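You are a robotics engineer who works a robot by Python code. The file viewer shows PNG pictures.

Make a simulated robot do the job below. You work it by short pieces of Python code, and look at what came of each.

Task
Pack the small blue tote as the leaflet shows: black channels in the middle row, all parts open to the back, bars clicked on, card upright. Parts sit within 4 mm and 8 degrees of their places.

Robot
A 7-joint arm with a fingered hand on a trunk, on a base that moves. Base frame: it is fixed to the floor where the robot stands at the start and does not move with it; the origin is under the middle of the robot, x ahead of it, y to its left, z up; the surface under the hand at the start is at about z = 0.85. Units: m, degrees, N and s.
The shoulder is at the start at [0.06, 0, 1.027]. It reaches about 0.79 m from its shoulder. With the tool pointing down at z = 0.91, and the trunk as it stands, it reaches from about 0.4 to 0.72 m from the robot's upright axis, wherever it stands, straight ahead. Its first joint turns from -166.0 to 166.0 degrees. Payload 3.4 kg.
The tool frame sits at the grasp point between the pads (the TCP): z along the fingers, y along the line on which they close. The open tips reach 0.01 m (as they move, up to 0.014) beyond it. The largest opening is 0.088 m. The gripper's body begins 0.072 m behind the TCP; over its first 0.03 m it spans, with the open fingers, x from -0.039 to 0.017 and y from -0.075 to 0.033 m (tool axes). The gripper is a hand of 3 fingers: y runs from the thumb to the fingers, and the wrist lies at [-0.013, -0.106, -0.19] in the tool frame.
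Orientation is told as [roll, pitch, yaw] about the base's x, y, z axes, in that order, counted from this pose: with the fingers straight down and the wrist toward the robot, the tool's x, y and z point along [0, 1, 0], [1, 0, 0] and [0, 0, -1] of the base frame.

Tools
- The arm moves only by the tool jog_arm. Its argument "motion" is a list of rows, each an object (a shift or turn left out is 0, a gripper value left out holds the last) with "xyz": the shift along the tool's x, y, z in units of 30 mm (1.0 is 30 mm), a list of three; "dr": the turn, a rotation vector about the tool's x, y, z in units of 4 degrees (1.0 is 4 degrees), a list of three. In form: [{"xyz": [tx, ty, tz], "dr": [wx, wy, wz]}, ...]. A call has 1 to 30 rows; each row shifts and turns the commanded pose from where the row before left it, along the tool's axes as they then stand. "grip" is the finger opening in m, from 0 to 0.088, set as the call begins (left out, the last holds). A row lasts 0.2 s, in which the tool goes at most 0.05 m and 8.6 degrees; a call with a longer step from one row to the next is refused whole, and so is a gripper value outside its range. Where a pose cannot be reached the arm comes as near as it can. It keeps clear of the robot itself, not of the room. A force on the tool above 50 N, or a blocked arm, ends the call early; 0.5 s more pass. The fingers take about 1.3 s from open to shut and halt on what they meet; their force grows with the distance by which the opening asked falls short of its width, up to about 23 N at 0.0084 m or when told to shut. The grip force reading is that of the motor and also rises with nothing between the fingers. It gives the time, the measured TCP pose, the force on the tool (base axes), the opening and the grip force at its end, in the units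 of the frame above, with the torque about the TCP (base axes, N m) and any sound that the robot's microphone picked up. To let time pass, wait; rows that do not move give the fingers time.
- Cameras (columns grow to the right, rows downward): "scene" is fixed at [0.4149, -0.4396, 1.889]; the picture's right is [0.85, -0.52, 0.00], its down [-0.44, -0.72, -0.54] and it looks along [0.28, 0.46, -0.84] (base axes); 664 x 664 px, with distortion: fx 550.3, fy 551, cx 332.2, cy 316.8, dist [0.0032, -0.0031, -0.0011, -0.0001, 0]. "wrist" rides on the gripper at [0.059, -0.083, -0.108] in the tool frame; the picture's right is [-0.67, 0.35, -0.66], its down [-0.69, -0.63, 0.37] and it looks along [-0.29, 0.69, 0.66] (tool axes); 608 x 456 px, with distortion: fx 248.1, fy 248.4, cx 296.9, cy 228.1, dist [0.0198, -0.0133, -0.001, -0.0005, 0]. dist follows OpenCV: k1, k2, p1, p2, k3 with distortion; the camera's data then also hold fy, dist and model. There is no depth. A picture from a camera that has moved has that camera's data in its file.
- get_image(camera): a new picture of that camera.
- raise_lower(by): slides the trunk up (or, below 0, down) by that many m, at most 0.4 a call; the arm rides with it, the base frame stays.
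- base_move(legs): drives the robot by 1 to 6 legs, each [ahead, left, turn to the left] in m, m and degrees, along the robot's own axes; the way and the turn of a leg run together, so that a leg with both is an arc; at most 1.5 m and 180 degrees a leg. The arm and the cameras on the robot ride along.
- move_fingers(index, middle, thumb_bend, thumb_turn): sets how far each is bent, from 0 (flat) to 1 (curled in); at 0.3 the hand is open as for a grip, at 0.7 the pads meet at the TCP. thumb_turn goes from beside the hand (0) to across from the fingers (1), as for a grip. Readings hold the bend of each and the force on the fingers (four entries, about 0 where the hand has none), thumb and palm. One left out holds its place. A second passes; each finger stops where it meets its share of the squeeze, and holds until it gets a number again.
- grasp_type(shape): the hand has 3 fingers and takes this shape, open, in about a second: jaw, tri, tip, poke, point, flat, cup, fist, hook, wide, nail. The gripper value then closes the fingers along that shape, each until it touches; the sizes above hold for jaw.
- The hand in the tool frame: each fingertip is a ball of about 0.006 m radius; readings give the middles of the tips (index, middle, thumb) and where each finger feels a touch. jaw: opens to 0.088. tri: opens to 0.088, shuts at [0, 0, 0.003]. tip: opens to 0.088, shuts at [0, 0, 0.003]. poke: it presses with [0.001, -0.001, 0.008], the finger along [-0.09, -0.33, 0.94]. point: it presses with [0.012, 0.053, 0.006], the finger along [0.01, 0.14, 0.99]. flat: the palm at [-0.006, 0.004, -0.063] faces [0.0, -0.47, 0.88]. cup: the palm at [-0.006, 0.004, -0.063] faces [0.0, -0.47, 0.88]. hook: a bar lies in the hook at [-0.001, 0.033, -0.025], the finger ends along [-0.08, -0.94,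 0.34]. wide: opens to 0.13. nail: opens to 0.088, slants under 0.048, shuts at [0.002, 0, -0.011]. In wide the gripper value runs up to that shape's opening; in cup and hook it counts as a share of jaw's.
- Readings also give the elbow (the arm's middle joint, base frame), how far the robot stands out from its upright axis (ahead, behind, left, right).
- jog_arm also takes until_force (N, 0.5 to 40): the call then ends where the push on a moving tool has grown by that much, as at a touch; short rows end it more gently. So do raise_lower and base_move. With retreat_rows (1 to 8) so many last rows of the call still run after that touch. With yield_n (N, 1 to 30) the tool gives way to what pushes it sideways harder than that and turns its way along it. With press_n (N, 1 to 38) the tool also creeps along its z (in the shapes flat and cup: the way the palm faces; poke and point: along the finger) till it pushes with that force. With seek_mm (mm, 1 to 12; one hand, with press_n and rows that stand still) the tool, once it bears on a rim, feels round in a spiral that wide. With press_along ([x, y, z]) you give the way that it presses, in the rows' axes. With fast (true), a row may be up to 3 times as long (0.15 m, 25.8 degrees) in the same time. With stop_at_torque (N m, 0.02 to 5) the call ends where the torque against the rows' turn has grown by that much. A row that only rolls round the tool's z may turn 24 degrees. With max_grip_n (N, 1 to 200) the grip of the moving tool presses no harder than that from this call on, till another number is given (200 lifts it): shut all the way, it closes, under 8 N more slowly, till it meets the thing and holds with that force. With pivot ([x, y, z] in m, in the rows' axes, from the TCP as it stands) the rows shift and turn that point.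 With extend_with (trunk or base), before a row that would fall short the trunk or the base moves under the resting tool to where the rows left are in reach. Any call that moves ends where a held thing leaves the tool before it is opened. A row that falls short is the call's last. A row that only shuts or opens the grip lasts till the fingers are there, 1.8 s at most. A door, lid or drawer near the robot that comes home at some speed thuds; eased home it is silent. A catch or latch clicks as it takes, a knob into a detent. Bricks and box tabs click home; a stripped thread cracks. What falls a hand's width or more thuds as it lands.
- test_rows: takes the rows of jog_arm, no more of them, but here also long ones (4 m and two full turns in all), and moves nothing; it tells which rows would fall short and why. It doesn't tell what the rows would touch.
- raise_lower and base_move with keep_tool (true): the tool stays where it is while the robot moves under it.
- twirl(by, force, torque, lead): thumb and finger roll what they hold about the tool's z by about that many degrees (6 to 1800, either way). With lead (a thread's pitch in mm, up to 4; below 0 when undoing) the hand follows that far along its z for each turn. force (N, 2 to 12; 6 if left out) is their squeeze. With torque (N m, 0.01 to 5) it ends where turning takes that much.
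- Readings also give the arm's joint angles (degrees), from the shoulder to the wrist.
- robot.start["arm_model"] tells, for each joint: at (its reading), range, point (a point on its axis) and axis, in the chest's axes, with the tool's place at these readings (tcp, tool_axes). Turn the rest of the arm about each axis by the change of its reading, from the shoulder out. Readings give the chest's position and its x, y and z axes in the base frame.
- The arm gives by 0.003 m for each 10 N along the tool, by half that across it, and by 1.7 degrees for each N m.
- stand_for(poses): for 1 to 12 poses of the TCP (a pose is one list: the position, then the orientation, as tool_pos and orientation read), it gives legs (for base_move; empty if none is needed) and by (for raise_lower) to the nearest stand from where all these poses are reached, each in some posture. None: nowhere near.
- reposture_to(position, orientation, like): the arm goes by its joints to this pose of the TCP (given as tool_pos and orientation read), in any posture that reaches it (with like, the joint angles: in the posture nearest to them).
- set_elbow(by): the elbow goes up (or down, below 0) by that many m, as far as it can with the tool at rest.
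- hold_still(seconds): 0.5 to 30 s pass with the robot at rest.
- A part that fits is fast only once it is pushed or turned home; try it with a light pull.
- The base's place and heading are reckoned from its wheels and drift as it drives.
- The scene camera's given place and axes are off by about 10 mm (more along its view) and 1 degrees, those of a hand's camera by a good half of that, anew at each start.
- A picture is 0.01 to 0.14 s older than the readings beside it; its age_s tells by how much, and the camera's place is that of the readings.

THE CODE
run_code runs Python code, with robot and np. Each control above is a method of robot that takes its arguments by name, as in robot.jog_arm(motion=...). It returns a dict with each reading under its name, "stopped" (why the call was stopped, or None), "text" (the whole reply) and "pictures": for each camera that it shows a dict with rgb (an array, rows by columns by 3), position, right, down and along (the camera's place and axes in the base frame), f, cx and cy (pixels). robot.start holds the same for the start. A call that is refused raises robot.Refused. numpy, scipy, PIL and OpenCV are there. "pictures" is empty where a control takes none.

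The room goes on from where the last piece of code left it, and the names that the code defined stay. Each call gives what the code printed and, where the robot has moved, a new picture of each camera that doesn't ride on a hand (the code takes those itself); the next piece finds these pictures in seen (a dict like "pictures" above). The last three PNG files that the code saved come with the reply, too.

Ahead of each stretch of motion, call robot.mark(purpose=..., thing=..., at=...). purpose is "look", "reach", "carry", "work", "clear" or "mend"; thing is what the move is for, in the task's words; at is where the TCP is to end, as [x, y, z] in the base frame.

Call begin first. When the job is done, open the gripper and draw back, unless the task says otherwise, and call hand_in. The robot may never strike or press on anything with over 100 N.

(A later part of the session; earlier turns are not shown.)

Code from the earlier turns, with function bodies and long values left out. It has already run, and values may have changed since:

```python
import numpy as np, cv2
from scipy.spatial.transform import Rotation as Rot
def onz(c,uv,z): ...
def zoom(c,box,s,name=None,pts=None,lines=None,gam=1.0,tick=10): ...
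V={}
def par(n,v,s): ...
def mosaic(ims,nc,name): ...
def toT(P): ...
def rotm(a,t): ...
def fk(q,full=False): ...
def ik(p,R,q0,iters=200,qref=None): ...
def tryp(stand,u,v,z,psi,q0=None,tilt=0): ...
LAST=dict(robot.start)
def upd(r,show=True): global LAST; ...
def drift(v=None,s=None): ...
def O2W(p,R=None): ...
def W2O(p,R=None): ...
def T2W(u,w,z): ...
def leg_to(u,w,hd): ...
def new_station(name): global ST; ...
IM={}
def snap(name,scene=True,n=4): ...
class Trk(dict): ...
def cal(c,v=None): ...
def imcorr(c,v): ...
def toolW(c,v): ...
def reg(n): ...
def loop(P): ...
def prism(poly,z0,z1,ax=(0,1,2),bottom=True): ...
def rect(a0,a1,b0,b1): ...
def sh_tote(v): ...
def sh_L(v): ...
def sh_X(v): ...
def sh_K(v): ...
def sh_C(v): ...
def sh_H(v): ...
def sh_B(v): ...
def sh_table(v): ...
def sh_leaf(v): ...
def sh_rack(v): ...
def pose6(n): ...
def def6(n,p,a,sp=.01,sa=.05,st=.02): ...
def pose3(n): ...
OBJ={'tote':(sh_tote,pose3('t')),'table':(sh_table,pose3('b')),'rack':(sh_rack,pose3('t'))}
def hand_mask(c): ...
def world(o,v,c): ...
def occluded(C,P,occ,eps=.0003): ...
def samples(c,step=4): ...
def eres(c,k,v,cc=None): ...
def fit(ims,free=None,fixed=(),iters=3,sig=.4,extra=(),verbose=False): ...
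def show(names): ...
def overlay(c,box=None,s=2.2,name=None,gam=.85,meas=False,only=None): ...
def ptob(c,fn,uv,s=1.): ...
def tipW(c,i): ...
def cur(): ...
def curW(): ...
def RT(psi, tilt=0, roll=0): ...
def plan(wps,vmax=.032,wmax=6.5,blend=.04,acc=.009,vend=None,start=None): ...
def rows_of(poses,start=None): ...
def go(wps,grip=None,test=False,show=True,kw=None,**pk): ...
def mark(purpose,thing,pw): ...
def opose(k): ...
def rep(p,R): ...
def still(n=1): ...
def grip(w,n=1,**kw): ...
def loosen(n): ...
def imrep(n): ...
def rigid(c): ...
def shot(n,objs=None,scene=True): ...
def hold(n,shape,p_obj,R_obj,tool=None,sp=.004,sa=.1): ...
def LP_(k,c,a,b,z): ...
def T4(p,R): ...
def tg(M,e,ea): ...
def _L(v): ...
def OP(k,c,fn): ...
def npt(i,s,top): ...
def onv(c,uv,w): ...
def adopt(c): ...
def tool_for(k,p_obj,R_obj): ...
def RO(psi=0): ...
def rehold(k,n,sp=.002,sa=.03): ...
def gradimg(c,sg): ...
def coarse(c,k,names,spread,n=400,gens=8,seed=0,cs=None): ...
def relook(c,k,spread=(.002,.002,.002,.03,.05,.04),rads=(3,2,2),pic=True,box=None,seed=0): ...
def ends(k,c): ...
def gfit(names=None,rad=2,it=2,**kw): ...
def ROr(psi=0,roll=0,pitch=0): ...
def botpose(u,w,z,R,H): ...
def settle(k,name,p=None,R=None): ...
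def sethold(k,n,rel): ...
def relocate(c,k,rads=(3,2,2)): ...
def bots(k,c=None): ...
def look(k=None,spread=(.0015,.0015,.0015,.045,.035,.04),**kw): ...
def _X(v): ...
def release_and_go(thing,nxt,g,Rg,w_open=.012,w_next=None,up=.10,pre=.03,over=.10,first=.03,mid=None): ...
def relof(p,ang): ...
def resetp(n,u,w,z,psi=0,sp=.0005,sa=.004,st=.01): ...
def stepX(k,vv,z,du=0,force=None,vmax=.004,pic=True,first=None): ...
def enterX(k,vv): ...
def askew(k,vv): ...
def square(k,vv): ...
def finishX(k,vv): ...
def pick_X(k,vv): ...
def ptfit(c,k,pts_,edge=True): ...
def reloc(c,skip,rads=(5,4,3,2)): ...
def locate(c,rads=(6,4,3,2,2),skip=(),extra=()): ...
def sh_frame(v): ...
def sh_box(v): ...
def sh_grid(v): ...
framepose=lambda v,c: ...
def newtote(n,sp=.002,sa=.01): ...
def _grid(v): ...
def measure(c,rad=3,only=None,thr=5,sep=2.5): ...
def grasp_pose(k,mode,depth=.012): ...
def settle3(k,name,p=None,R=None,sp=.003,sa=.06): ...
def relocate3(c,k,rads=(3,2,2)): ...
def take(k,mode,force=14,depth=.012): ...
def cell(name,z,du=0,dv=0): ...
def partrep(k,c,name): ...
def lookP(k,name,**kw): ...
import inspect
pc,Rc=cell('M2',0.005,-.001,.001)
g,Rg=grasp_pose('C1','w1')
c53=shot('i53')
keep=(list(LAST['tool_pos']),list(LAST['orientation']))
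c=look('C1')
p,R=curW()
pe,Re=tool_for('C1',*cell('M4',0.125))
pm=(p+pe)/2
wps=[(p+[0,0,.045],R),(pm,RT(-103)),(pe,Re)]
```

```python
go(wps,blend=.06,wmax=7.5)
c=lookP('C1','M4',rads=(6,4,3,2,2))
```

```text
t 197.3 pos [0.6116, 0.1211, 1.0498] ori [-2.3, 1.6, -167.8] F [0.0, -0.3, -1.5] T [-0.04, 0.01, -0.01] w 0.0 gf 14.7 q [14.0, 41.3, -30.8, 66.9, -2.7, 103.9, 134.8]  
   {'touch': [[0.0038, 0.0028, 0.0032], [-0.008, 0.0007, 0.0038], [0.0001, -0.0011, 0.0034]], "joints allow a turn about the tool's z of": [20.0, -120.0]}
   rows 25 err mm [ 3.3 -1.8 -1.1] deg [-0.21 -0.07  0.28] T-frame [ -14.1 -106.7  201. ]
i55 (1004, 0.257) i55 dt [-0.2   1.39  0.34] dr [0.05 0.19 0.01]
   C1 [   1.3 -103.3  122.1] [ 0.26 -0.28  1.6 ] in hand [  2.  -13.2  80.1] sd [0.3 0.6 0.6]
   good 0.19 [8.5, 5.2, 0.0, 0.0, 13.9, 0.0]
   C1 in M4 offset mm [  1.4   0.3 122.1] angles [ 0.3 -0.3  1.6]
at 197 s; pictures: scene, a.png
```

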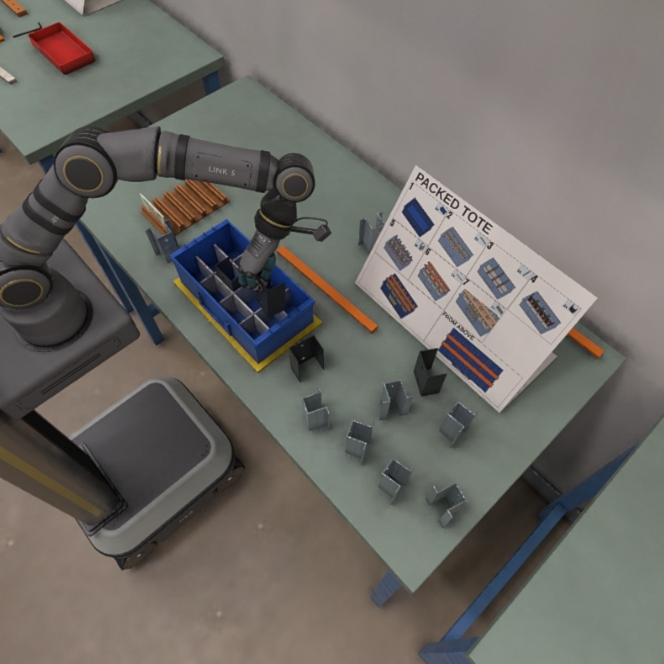

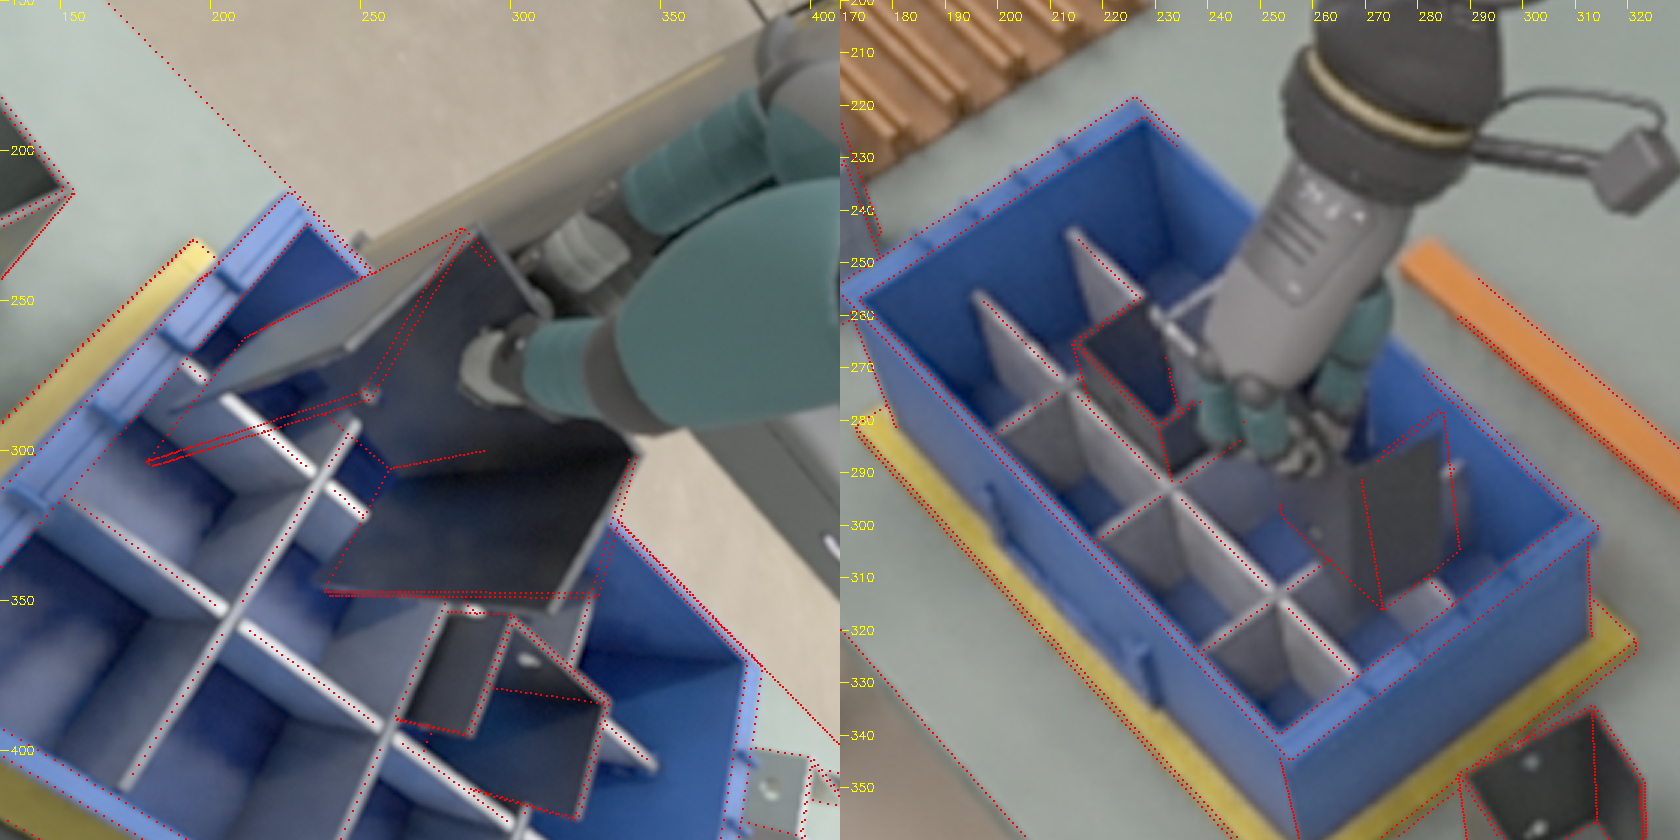

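```python
zoom(cal(c),(160,200,380,380),6,'a.png')
```

```text
at 197 s; pictures: a.png
```

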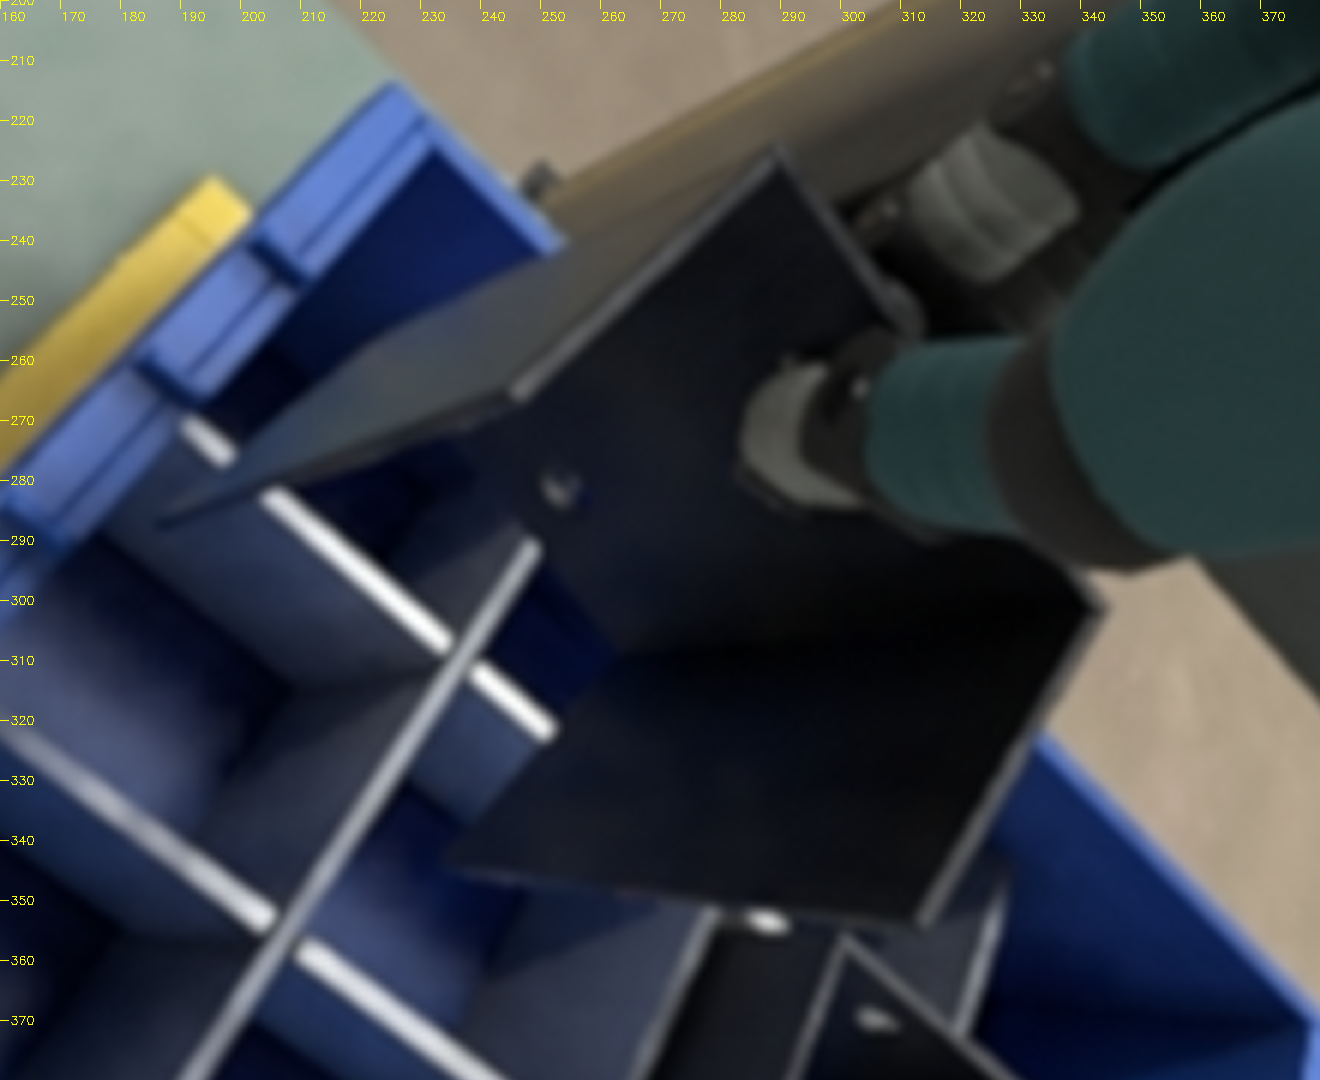

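```python
D2,W2,Hh=V['CD']/2,V['CW']/2,V['CH']; print(D2,W2,Hh)
ptfit(c,'C1',[((-D2,-W2,Hh),(289.5,224)),((D2,-W2+.001,Hh),(246,266)),((D2,-W2+.001,0),(186.5,287.5)),((-D2,W2,Hh),(344.5,301)),((D2,W2-.001,Hh),(314,354)),((D2,W2-.002,0),(234,344)),((-D2+.002,W2-.002,0),(263,310))])
partrep('C1',c,'M4')
mosaic([overlay(c,(130,150,410,430),3,gam=.6),overlay(IM[c['nm']+'_s'],(170,200,330,360),5.25,gam=.6)],2,'a.png')
print(LAST['fingertips'],LAST['finger forces'])
```

```text
0.018989469238151143 0.028932790181838714 0.09033960114712711
[array([ 0.9, -0.7]), array([-0.1,  0.5]), array([0.7, 2.1]), array([0.9, 0. ]), array([-1.2, -0.5]), array([-1.2,  0.2]), array([-0.1, -0.9])]
C1 [  -4.1 -103.5  122.5] [  1.11   4.5  -10.43]
   C1 in M4 offset mm [ -4.    0.1 122.5] angles [  1.1   4.5 -10.4]
[[0.0033, 0.0077, 0.0035], [-0.0094, 0.0046, 0.0036], [0.0007, -0.0036, 0.0028]] [8.5, 5.2, 0.0, 0.0, 13.9, 0.0]
at 197 s; pictures: a.png
```

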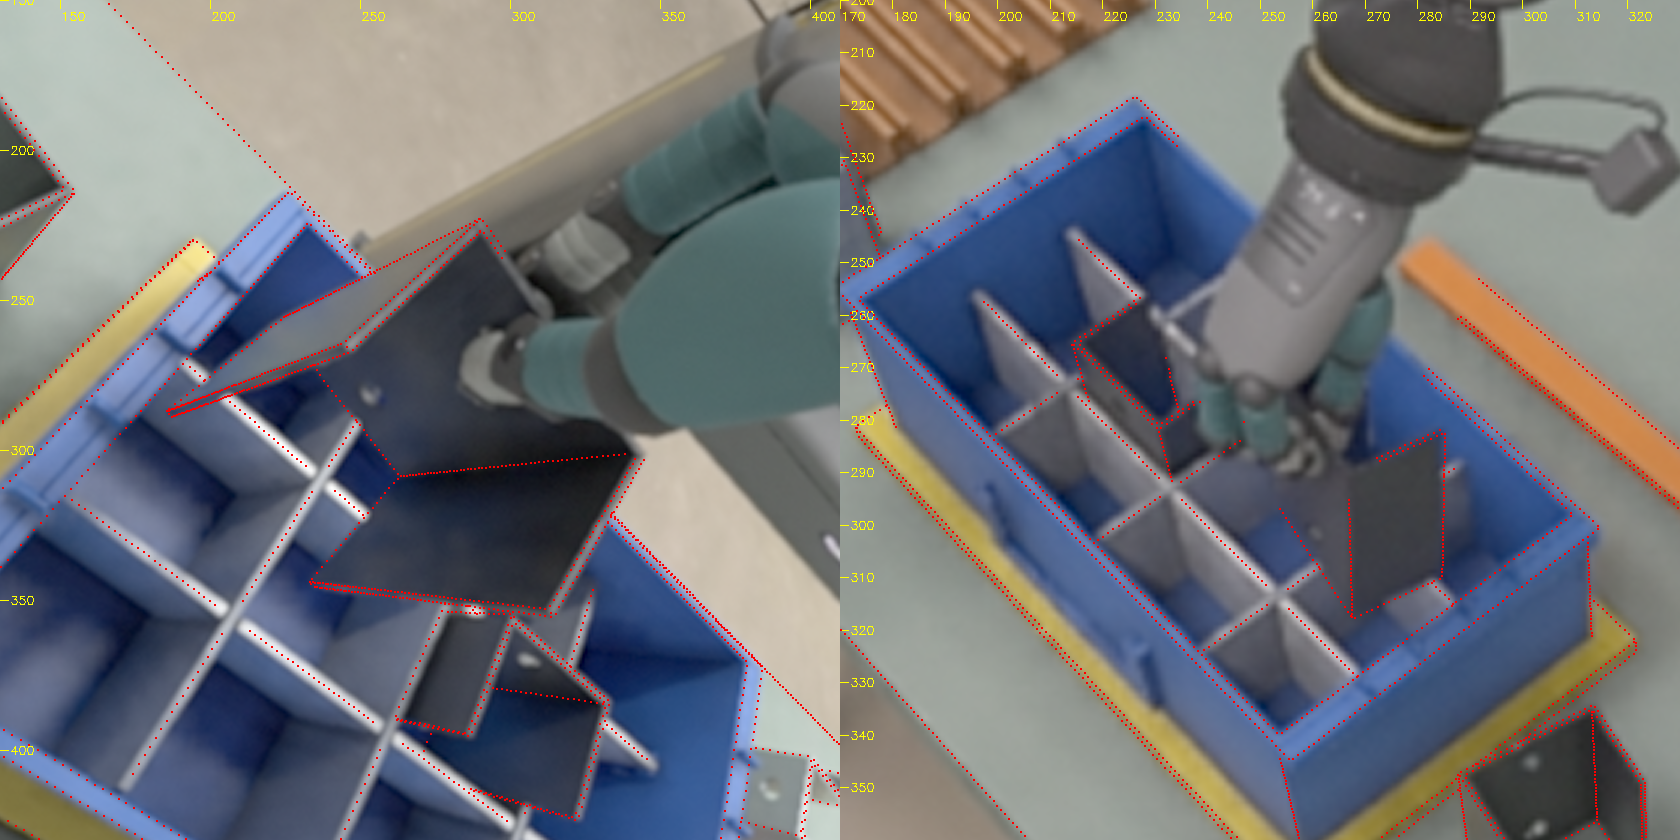

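```python
def pinch_yaw():
    f=np.array(LAST['fingertips']); return np.degrees(np.arctan2(f[0,1]-f[1,1],f[0,0]-f[1,0]))
def cellp(name,z,du=0,dv=0,pitch=0,roll=0,yaw=0):
    p,R=cell(name,z,du,dv); return p,R@Rot.from_euler('xyz',[roll,pitch,yaw],degrees=True).as_matrix()
print(pinch_yaw())
go([tool_for('C1',*cellp('M4',0.113,0,.005,1.5)),tool_for('C1',*cellp('M4',0.076,0,.003,1.5))],vmax=.012,wmax=3,blend=.008,acc=.005)
c=lookP('C1','M4',rads=(5,4,3,2,2)); print(pinch_yaw())
```

```text
13.717346318360327
t 199.6 pos [0.6094, 0.1245, 1.0027] ori [-0.7, 4.5, -157.5] F [-0.5, 0.3, -2.6] T [-0.01, 0.02, 0.02] w 0.0 gf 13.9 q [11.8, 37.3, -27.4, 80.7, -7.5, 87.9, 132.4]  
   {'touch': [[0.0037, 0.0027, 0.0029], [-0.0096, 0.0018, 0.0046], [-0.0012, -0.0002, 0.0029]], "joints allow a turn about the tool's z of": [70.0, -110.0]}
   rows 9 err mm [-1.6 -1.1 -0.9] deg [ 0.15 -0.24 -0.27] T-frame [ -15.6 -102.9  153.9]
i56 (1046, 0.252) i56 dt [0.3  1.24 0.05] dr [-0.07  0.26  0.1 ]
   C1 [ -2.3 -99.5  75.2] [0.07 2.01 0.92] in hand [ 1.6 -7.6 79.5] sd [0.2 0.2 0.2]
   good 0.49 [8.7, 5.8, 0.0, 0.0, 14.6, 0.0]
   C1 in M4 offset mm [-2.2  4.1 75.2] angles [0.1 2.  0.9]
6.182930165948259
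at 200 s; pictures: scene, a.png
```

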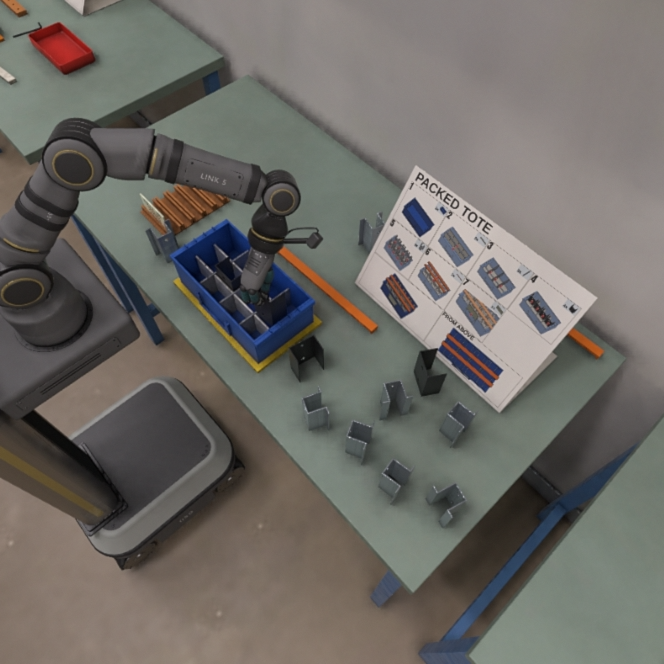

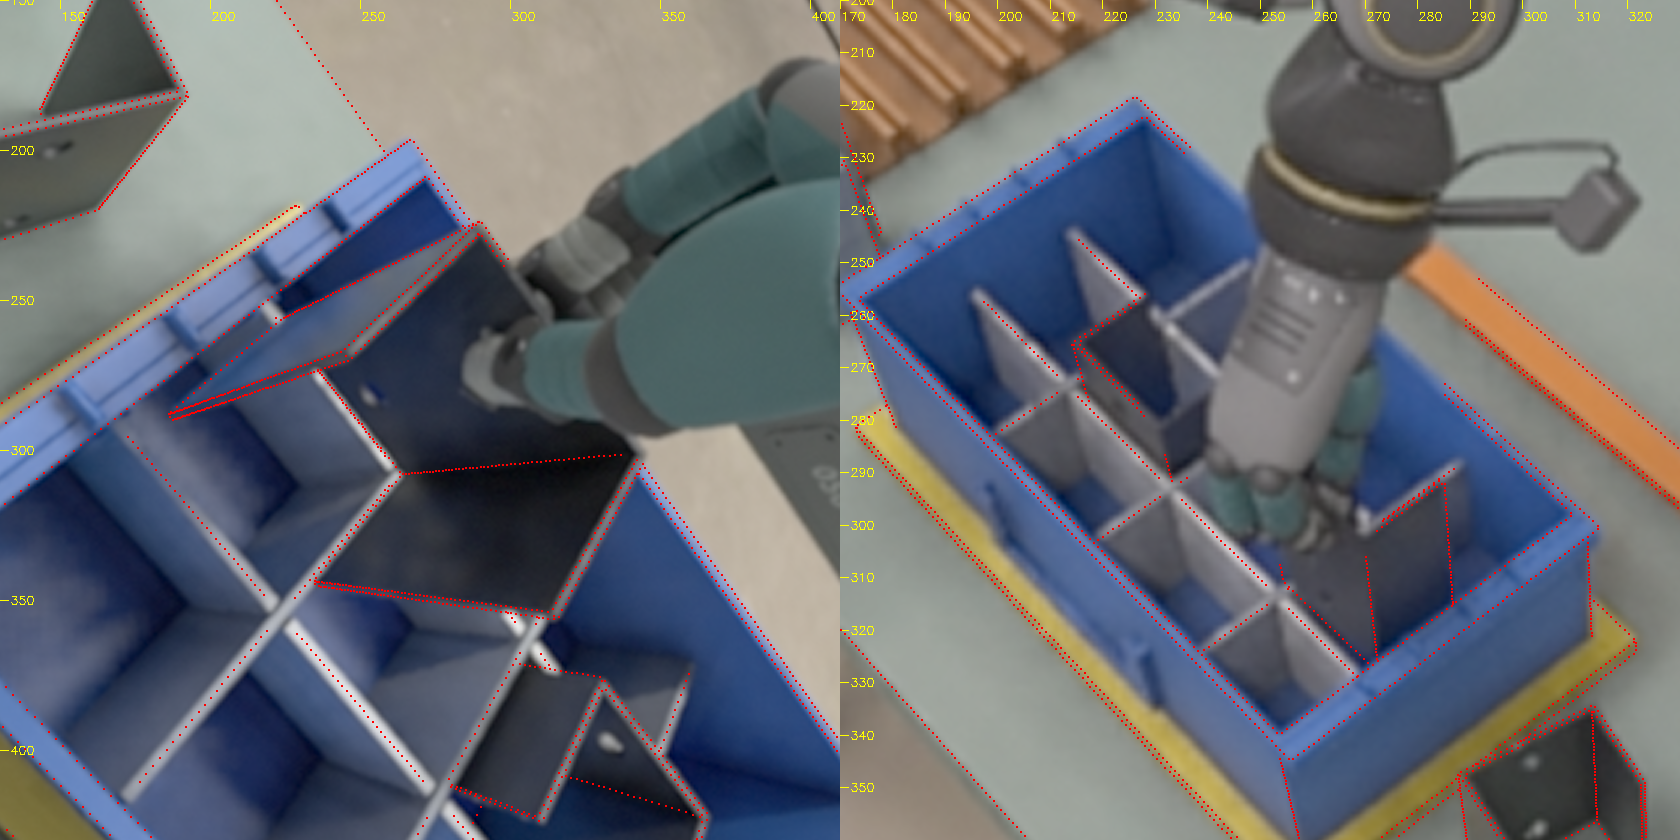

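```python
go([tool_for('C1',*cellp('M4',0.070,0,-.0005,1.5)),tool_for('C1',*cellp('M4',0.035,0,-.0005,1.5))],vmax=.0045,blend=.003,kw=dict(until_force=3))
c=lookP('C1','M4'); print(pinch_yaw())
```

```text
t 202.1 pos [0.6117, 0.1194, 0.9635] ori [-0.6, 4.9, -158.4] F [0.2, 0.2, -2.0] T [0.0, 0.04, 0.0] w 0.0 gf 14.8 q [13.0, 41.7, -26.8, 81.4, -5.4, 83.0, 133.7]  
   {'touch': [[0.004, 0.0024, 0.0028], [-0.0086, 0.0005, 0.0036], [-0.001, -0.001, 0.0031]], "joints allow a turn about the tool's z of": [70.0, -110.0]}
   rows 10 err mm [ 0.2 -2.5  1.1] deg [ 0.09 -0.19 -0.13] T-frame [ -14.3 -108.4  114.7]
i57 (980, 0.262) i57 dt [ 0.4   1.07 -0.2 ] dr [-0.01  0.23  0.05]
   C1 [   2.1 -109.7   38.6] [-2.78  0.75  0.65] in hand [ 6.8 -8.5 76.6] sd [1.  1.  0.5]
   good 0.35 [8.7, 6.4, 0.1, 0.0, 15.3, 0.0]
   C1 in M4 offset mm [ 2.2 -6.1 38.6] angles [-2.8  0.8  0.6]
6.182930165948259
at 202 s; pictures: scene, a.png
```

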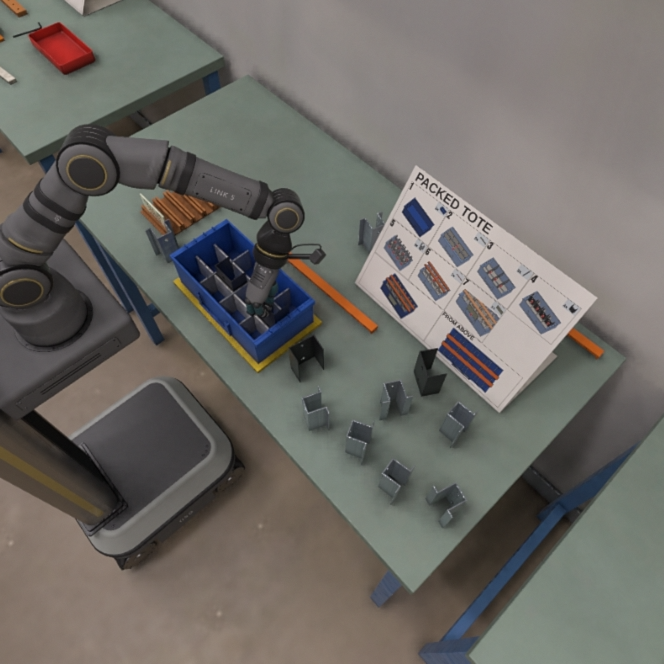

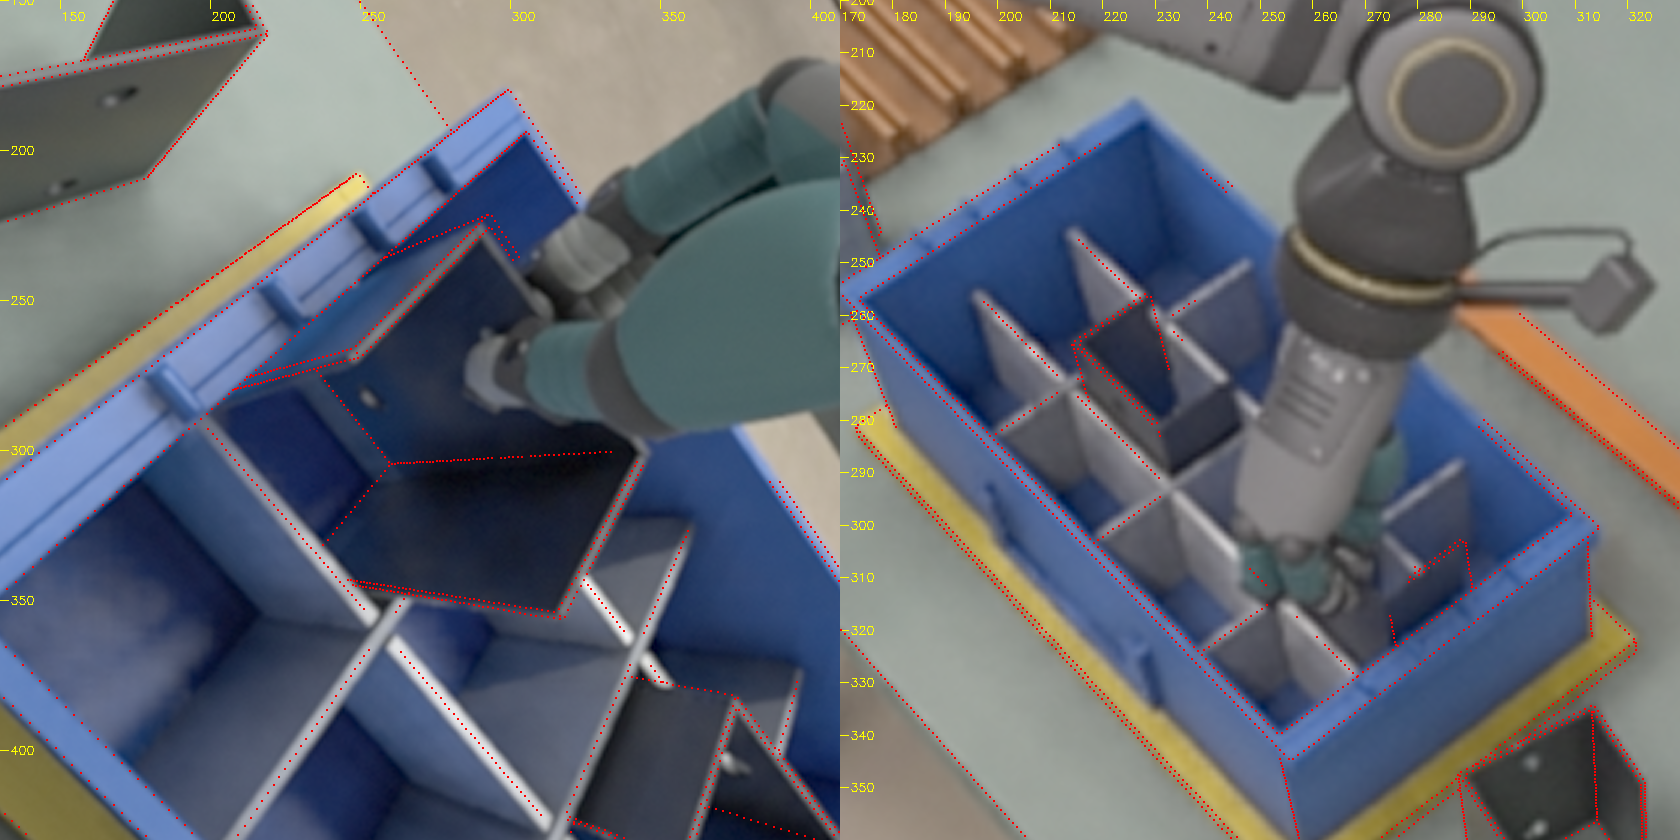

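```python
OBJ['C1']=IM['i56']['objs']['C1']; c['objs']['C1']=OBJ['C1']; IM['i57_s']['objs']['C1']=OBJ['C1']
partrep('C1',c,'M4')
mosaic([overlay(c,(130,150,410,430),3,gam=.6),overlay(IM[c['nm']+'_s'],(170,200,330,360),5.25,gam=.6)],2,'a.png')
```

```text
   C1 in M4 offset mm [ 0.6 -1.1 35.7] angles [ 0.1  1.5 -0.1]
at 202 s; pictures: a.png
```

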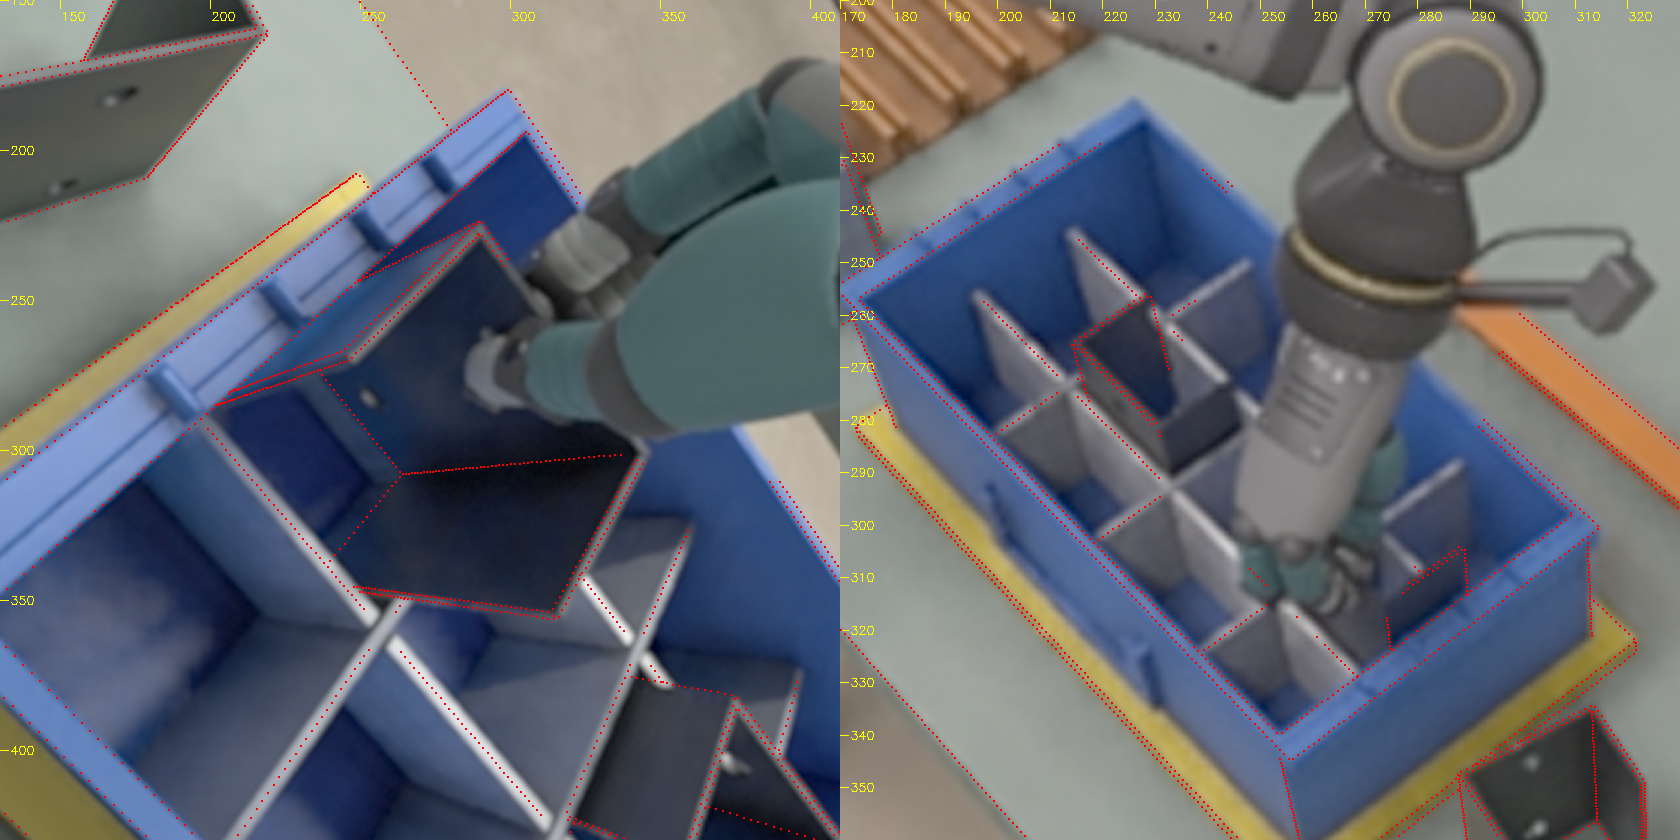

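```python
hold_old=hold
def hold(n,shape,p_obj,R_obj,tool=None,sp=.001,sa=.1):
    """object rides in the hand, turning about the pinch: params n+xyzapq in the tool frame"""
    pt_,Rt_=tool or curW(); p=Rt_.T@(p_obj-pt_); Rb=Rt_.T@R_obj; c0=np.array([0,0,.003])
    for k,s in zip('xyzapq',[sp]*3+[sa]*3): V.pop(n+k,None); par(n+k,0.,s)
    def rel(v):
        Q=Rot.from_rotvec([v[n+'p'],v[n+'q'],v[n+'a']]).as_matrix()
        return c0+Q@(p-c0)+np.array([v[n+'x'],v[n+'y'],v[n+'z']]),Q@Rb
    def pose(v,c):
        a,B=rel(v); p_,R=toolW(c,v) if c is not None else curW(); return p_+R@a,R@B
    pose.rel=rel
    return (shape,pose)
r=go([tool_for('C1',*cellp('M4',0.002,0,.0003,1.0))],vmax=.004,kw=dict(until_force=3))
c=lookP('C1','M4',sp=.0006,sa=.04); print(pinch_yaw())
```

```text
t 204.7 pos [0.6093, 0.1224, 0.9323] ori [-0.2, 5.2, -158.2] F [0.2, 0.2, -0.9] T [-0.01, -0.02, -0.01] w 0.0 gf 14.0 q [12.7, 44.2, -26.4, 83.7, -4.4, 78.3, 135.1] STOP stopped in row 9: the force on the tool changed by as much as was asked; the commanded pose now lies on the row's line, as far along as the tool got
   {'touch': [[0.0037, 0.0035, 0.0032], [-0.009, 0.0009, 0.0037], [-0.0014, -0.0006, 0.0032]], "joints allow a turn about the tool's z of": [70.0, -360.0], 'stopped in row 9': "the force on the tool changed by as much as was asked; the commanded pose now lies on the row's line, as far along as the tool got"}
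   rows 9 err mm [-1.3 -0.2  3. ] deg [-0.26 -0.13  0.03] T-frame [ -16.1 -104.9   83.5]
i58 (940, 0.283) i58 dt [ 0.5   1.24 -0.79] dr [-0.02  0.23  0.02]
   C1 [  -2.7 -103.1    4.2] [-1.09  3.09  0.17] in hand [ 2.  -5.1 79.4] sd [0.2 0.4 0.3]
   good 0.36 [9.0, 6.5, 0.0, 0.0, 15.5, 0.0]
   C1 in M4 offset mm [-2.6  0.5  4.2] angles [-1.1  3.1  0.2]
6.182930165948259
at 205 s; pictures: scene, a.png
```

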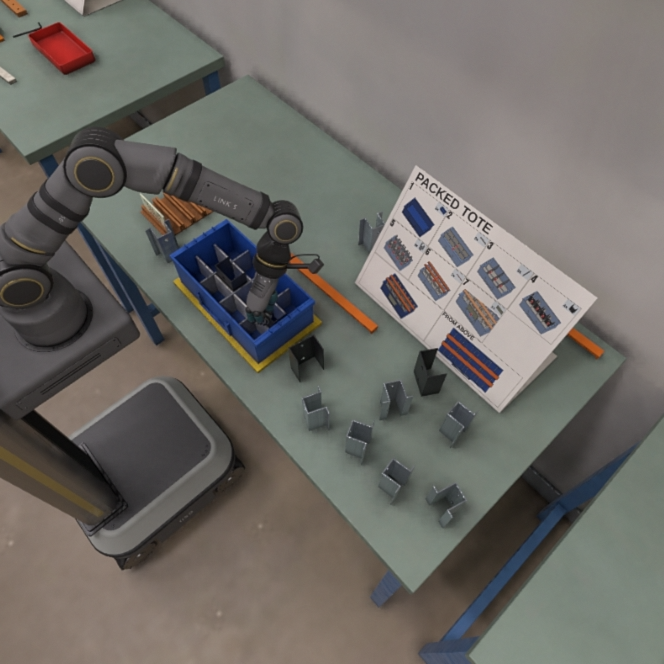

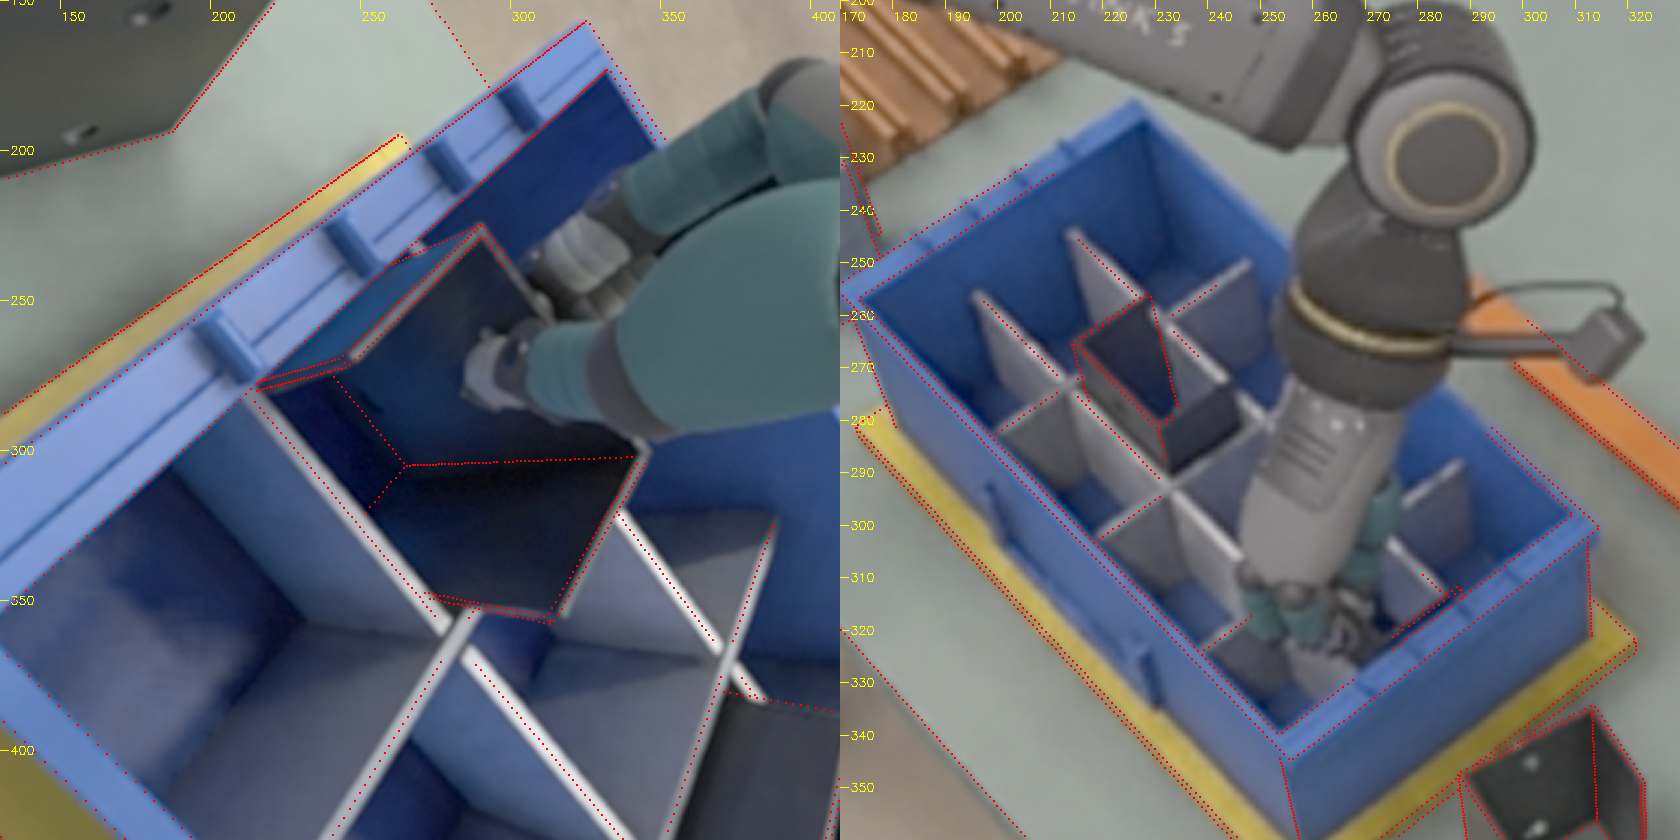

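```python
settle3('C1','C1f',*cell('M4',0.005))
g,Rg=grasp_pose('C3','w0'); print(rep(g,Rg))
p,R=curW()
mark('clear','black channel',p+[0,0,.03])
grip(.012)
go([(p+[0,0,.03],R)],vmax=.012,acc=.006,vend=.012,show=False)
cr=shot('i58r')
mark('reach','black channel',g)
go([(p+[0,0,.06],R),(g+[0,0,.065],Rg),(g+[0,0,.03],Rg)],blend=.025,grip=.02)
c=look(pic=False)
relocate3(c,'C3')
keep=(list(LAST['tool_pos']),list(LAST['orientation']))
locate(cr,rads=(3,2,2),extra=('C1f',)); print(rep(*opose('C1')))
LAST['tool_pos'],LAST['orientation']=keep
mosaic([overlay(c,(130,150,410,430),3,gam=.6),overlay(cr,(130,150,410,430),3,gam=.6)],2,'a.png')
```

```text
(array([  -2.9, -196.1,   78.3]), array([180.  ,   0.  , -11.65]))
t 205.9 pos [0.6092, 0.1225, 0.9319] ori [-0.2, 5.2, -158.2] F [-0.3, -0.4, 0.1] T [-0.02, 0.01, 0.02] w 0.0123 gf 0.1 q [12.7, 44.2, -26.4, 83.7, -4.4, 78.2, 135.1]  
   {'mean force': [0.08, -0.24, 0.17], "joints allow a turn about the tool's z of": [70.0, -360.0]}
   tips [[0.0049, 0.0118, 0.0031], [-0.0096, 0.0122, 0.0046], [0.0007, -0.0129, 0.0038]] [0.0, 0.1, 0.1, 0.0, 0.0, 0.1]
t 210.7 pos [0.6402, 0.0349, 0.9576] ori [-0.2, 0.2, -90.4] F [0.1, -0.4, 0.2] T [0.02, 0.02, -0.01] w 0.019 gf 0.0 q [16.6, 33.5, -25.9, 97.2, -30.8, 39.5, 86.7]  
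   {"joints allow a turn about the tool's z of": [80.0, -180.0]}
   rows 16 err mm [ 0.2 -0.6  0.4] deg [0.2  0.2  0.05] T-frame [  -2.8 -196.8  108.8]
i59 (928, 0.325) i59 dt [ 0.67  0.71 -0.16] dr [-0.09  0.07 -0.05]
(986, 0.298) C3 [  -6.5 -213.7    0.1] [  -0.01    0.   -101.78] tool [  -2.5 -195.7  108.6] [-179.93    0.31  -11.67]
(888, 0.293) i58r dt [ 0.   -0.    0.03] dr [ 0.03  0.22 -0.  ]
A2_x=3.19(0.49) A2_y=6.84(0.72) A2_a=-0.11(0.08)
(array([  -1. , -103.3,    4.8]), array([-0.03,  0.02,  0.97]))
at 211 s; pictures: scene, a.png
```

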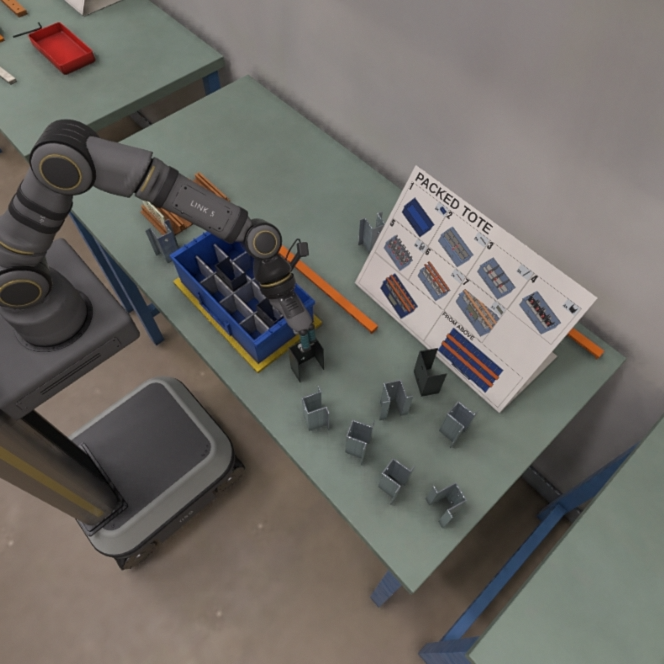

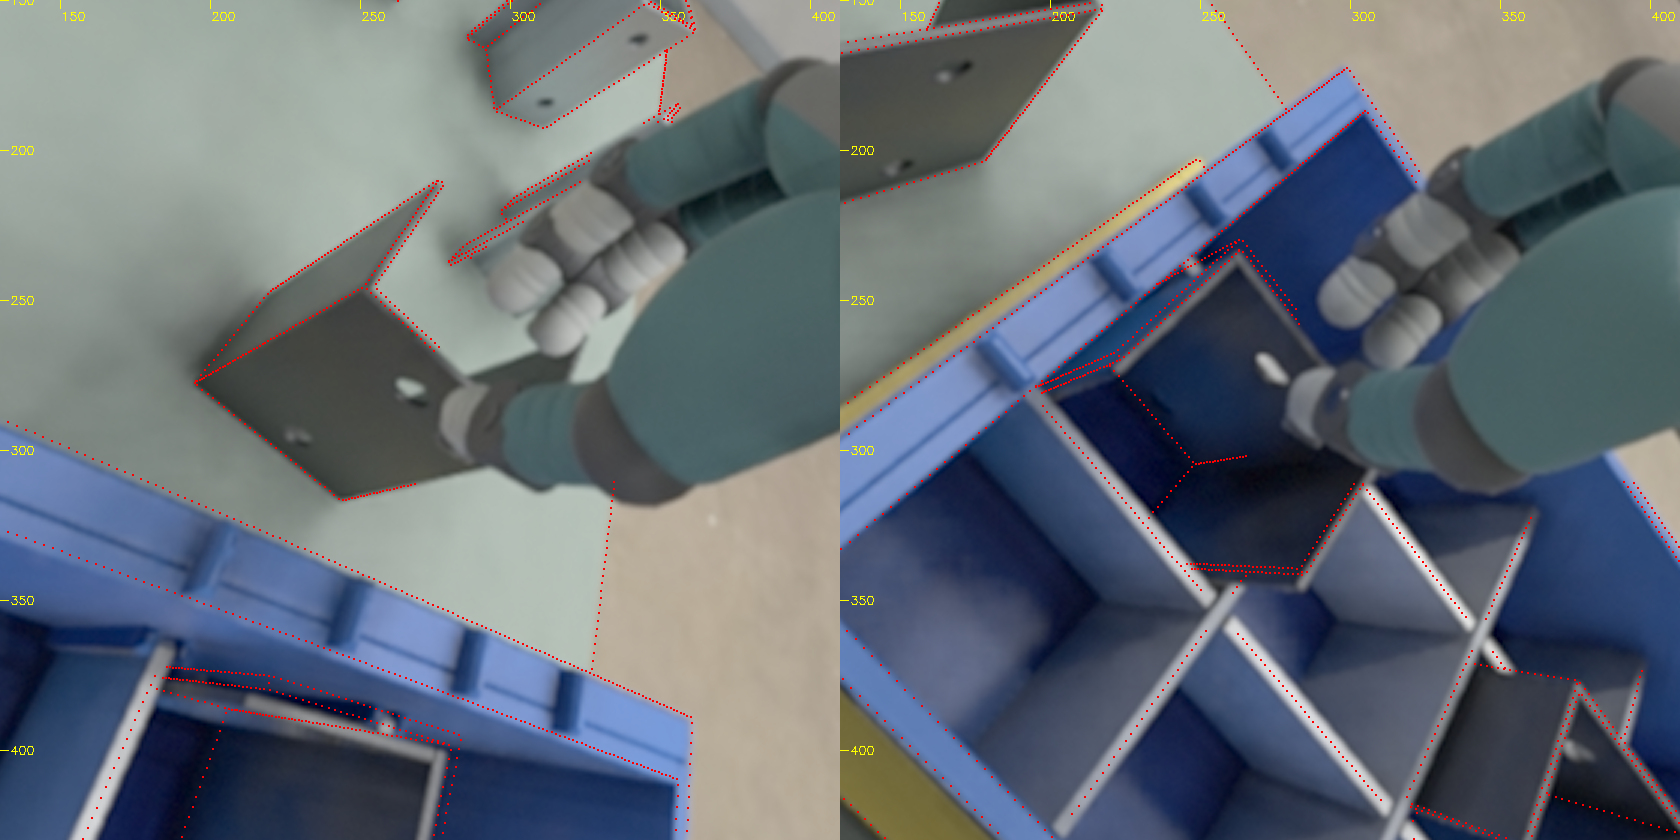

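```python
mosaic([zoom(cal(cr),(200,220,330,360),6,gam=.7),zoom(cal(c),(170,330,320,456),5.2,gam=.7)],2,'a.png')
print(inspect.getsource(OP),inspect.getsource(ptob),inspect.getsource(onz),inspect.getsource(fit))
```

```text
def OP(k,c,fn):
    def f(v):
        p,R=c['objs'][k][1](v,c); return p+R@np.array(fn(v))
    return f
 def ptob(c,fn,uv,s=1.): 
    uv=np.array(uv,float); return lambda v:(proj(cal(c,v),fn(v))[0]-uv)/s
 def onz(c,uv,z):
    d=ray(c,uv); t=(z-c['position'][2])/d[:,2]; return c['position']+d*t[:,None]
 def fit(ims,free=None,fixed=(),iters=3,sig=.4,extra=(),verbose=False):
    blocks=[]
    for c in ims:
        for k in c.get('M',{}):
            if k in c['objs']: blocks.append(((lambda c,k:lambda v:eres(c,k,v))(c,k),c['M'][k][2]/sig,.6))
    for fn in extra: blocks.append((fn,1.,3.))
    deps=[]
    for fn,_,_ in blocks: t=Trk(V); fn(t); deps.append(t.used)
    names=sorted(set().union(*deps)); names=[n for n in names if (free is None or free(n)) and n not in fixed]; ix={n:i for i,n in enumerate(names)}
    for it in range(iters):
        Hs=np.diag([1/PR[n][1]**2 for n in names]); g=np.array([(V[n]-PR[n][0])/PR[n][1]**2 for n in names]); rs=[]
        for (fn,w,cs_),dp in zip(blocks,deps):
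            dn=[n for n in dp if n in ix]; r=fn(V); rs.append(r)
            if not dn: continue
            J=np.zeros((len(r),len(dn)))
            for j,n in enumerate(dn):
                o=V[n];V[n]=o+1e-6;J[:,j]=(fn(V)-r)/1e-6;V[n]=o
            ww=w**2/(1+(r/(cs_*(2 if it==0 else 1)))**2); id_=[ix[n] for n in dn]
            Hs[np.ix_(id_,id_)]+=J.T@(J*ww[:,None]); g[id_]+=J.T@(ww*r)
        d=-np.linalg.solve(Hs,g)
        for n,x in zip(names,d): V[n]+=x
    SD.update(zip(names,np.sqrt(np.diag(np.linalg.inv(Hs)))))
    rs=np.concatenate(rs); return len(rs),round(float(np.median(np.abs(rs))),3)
at 211 s; pictures: a.png
```

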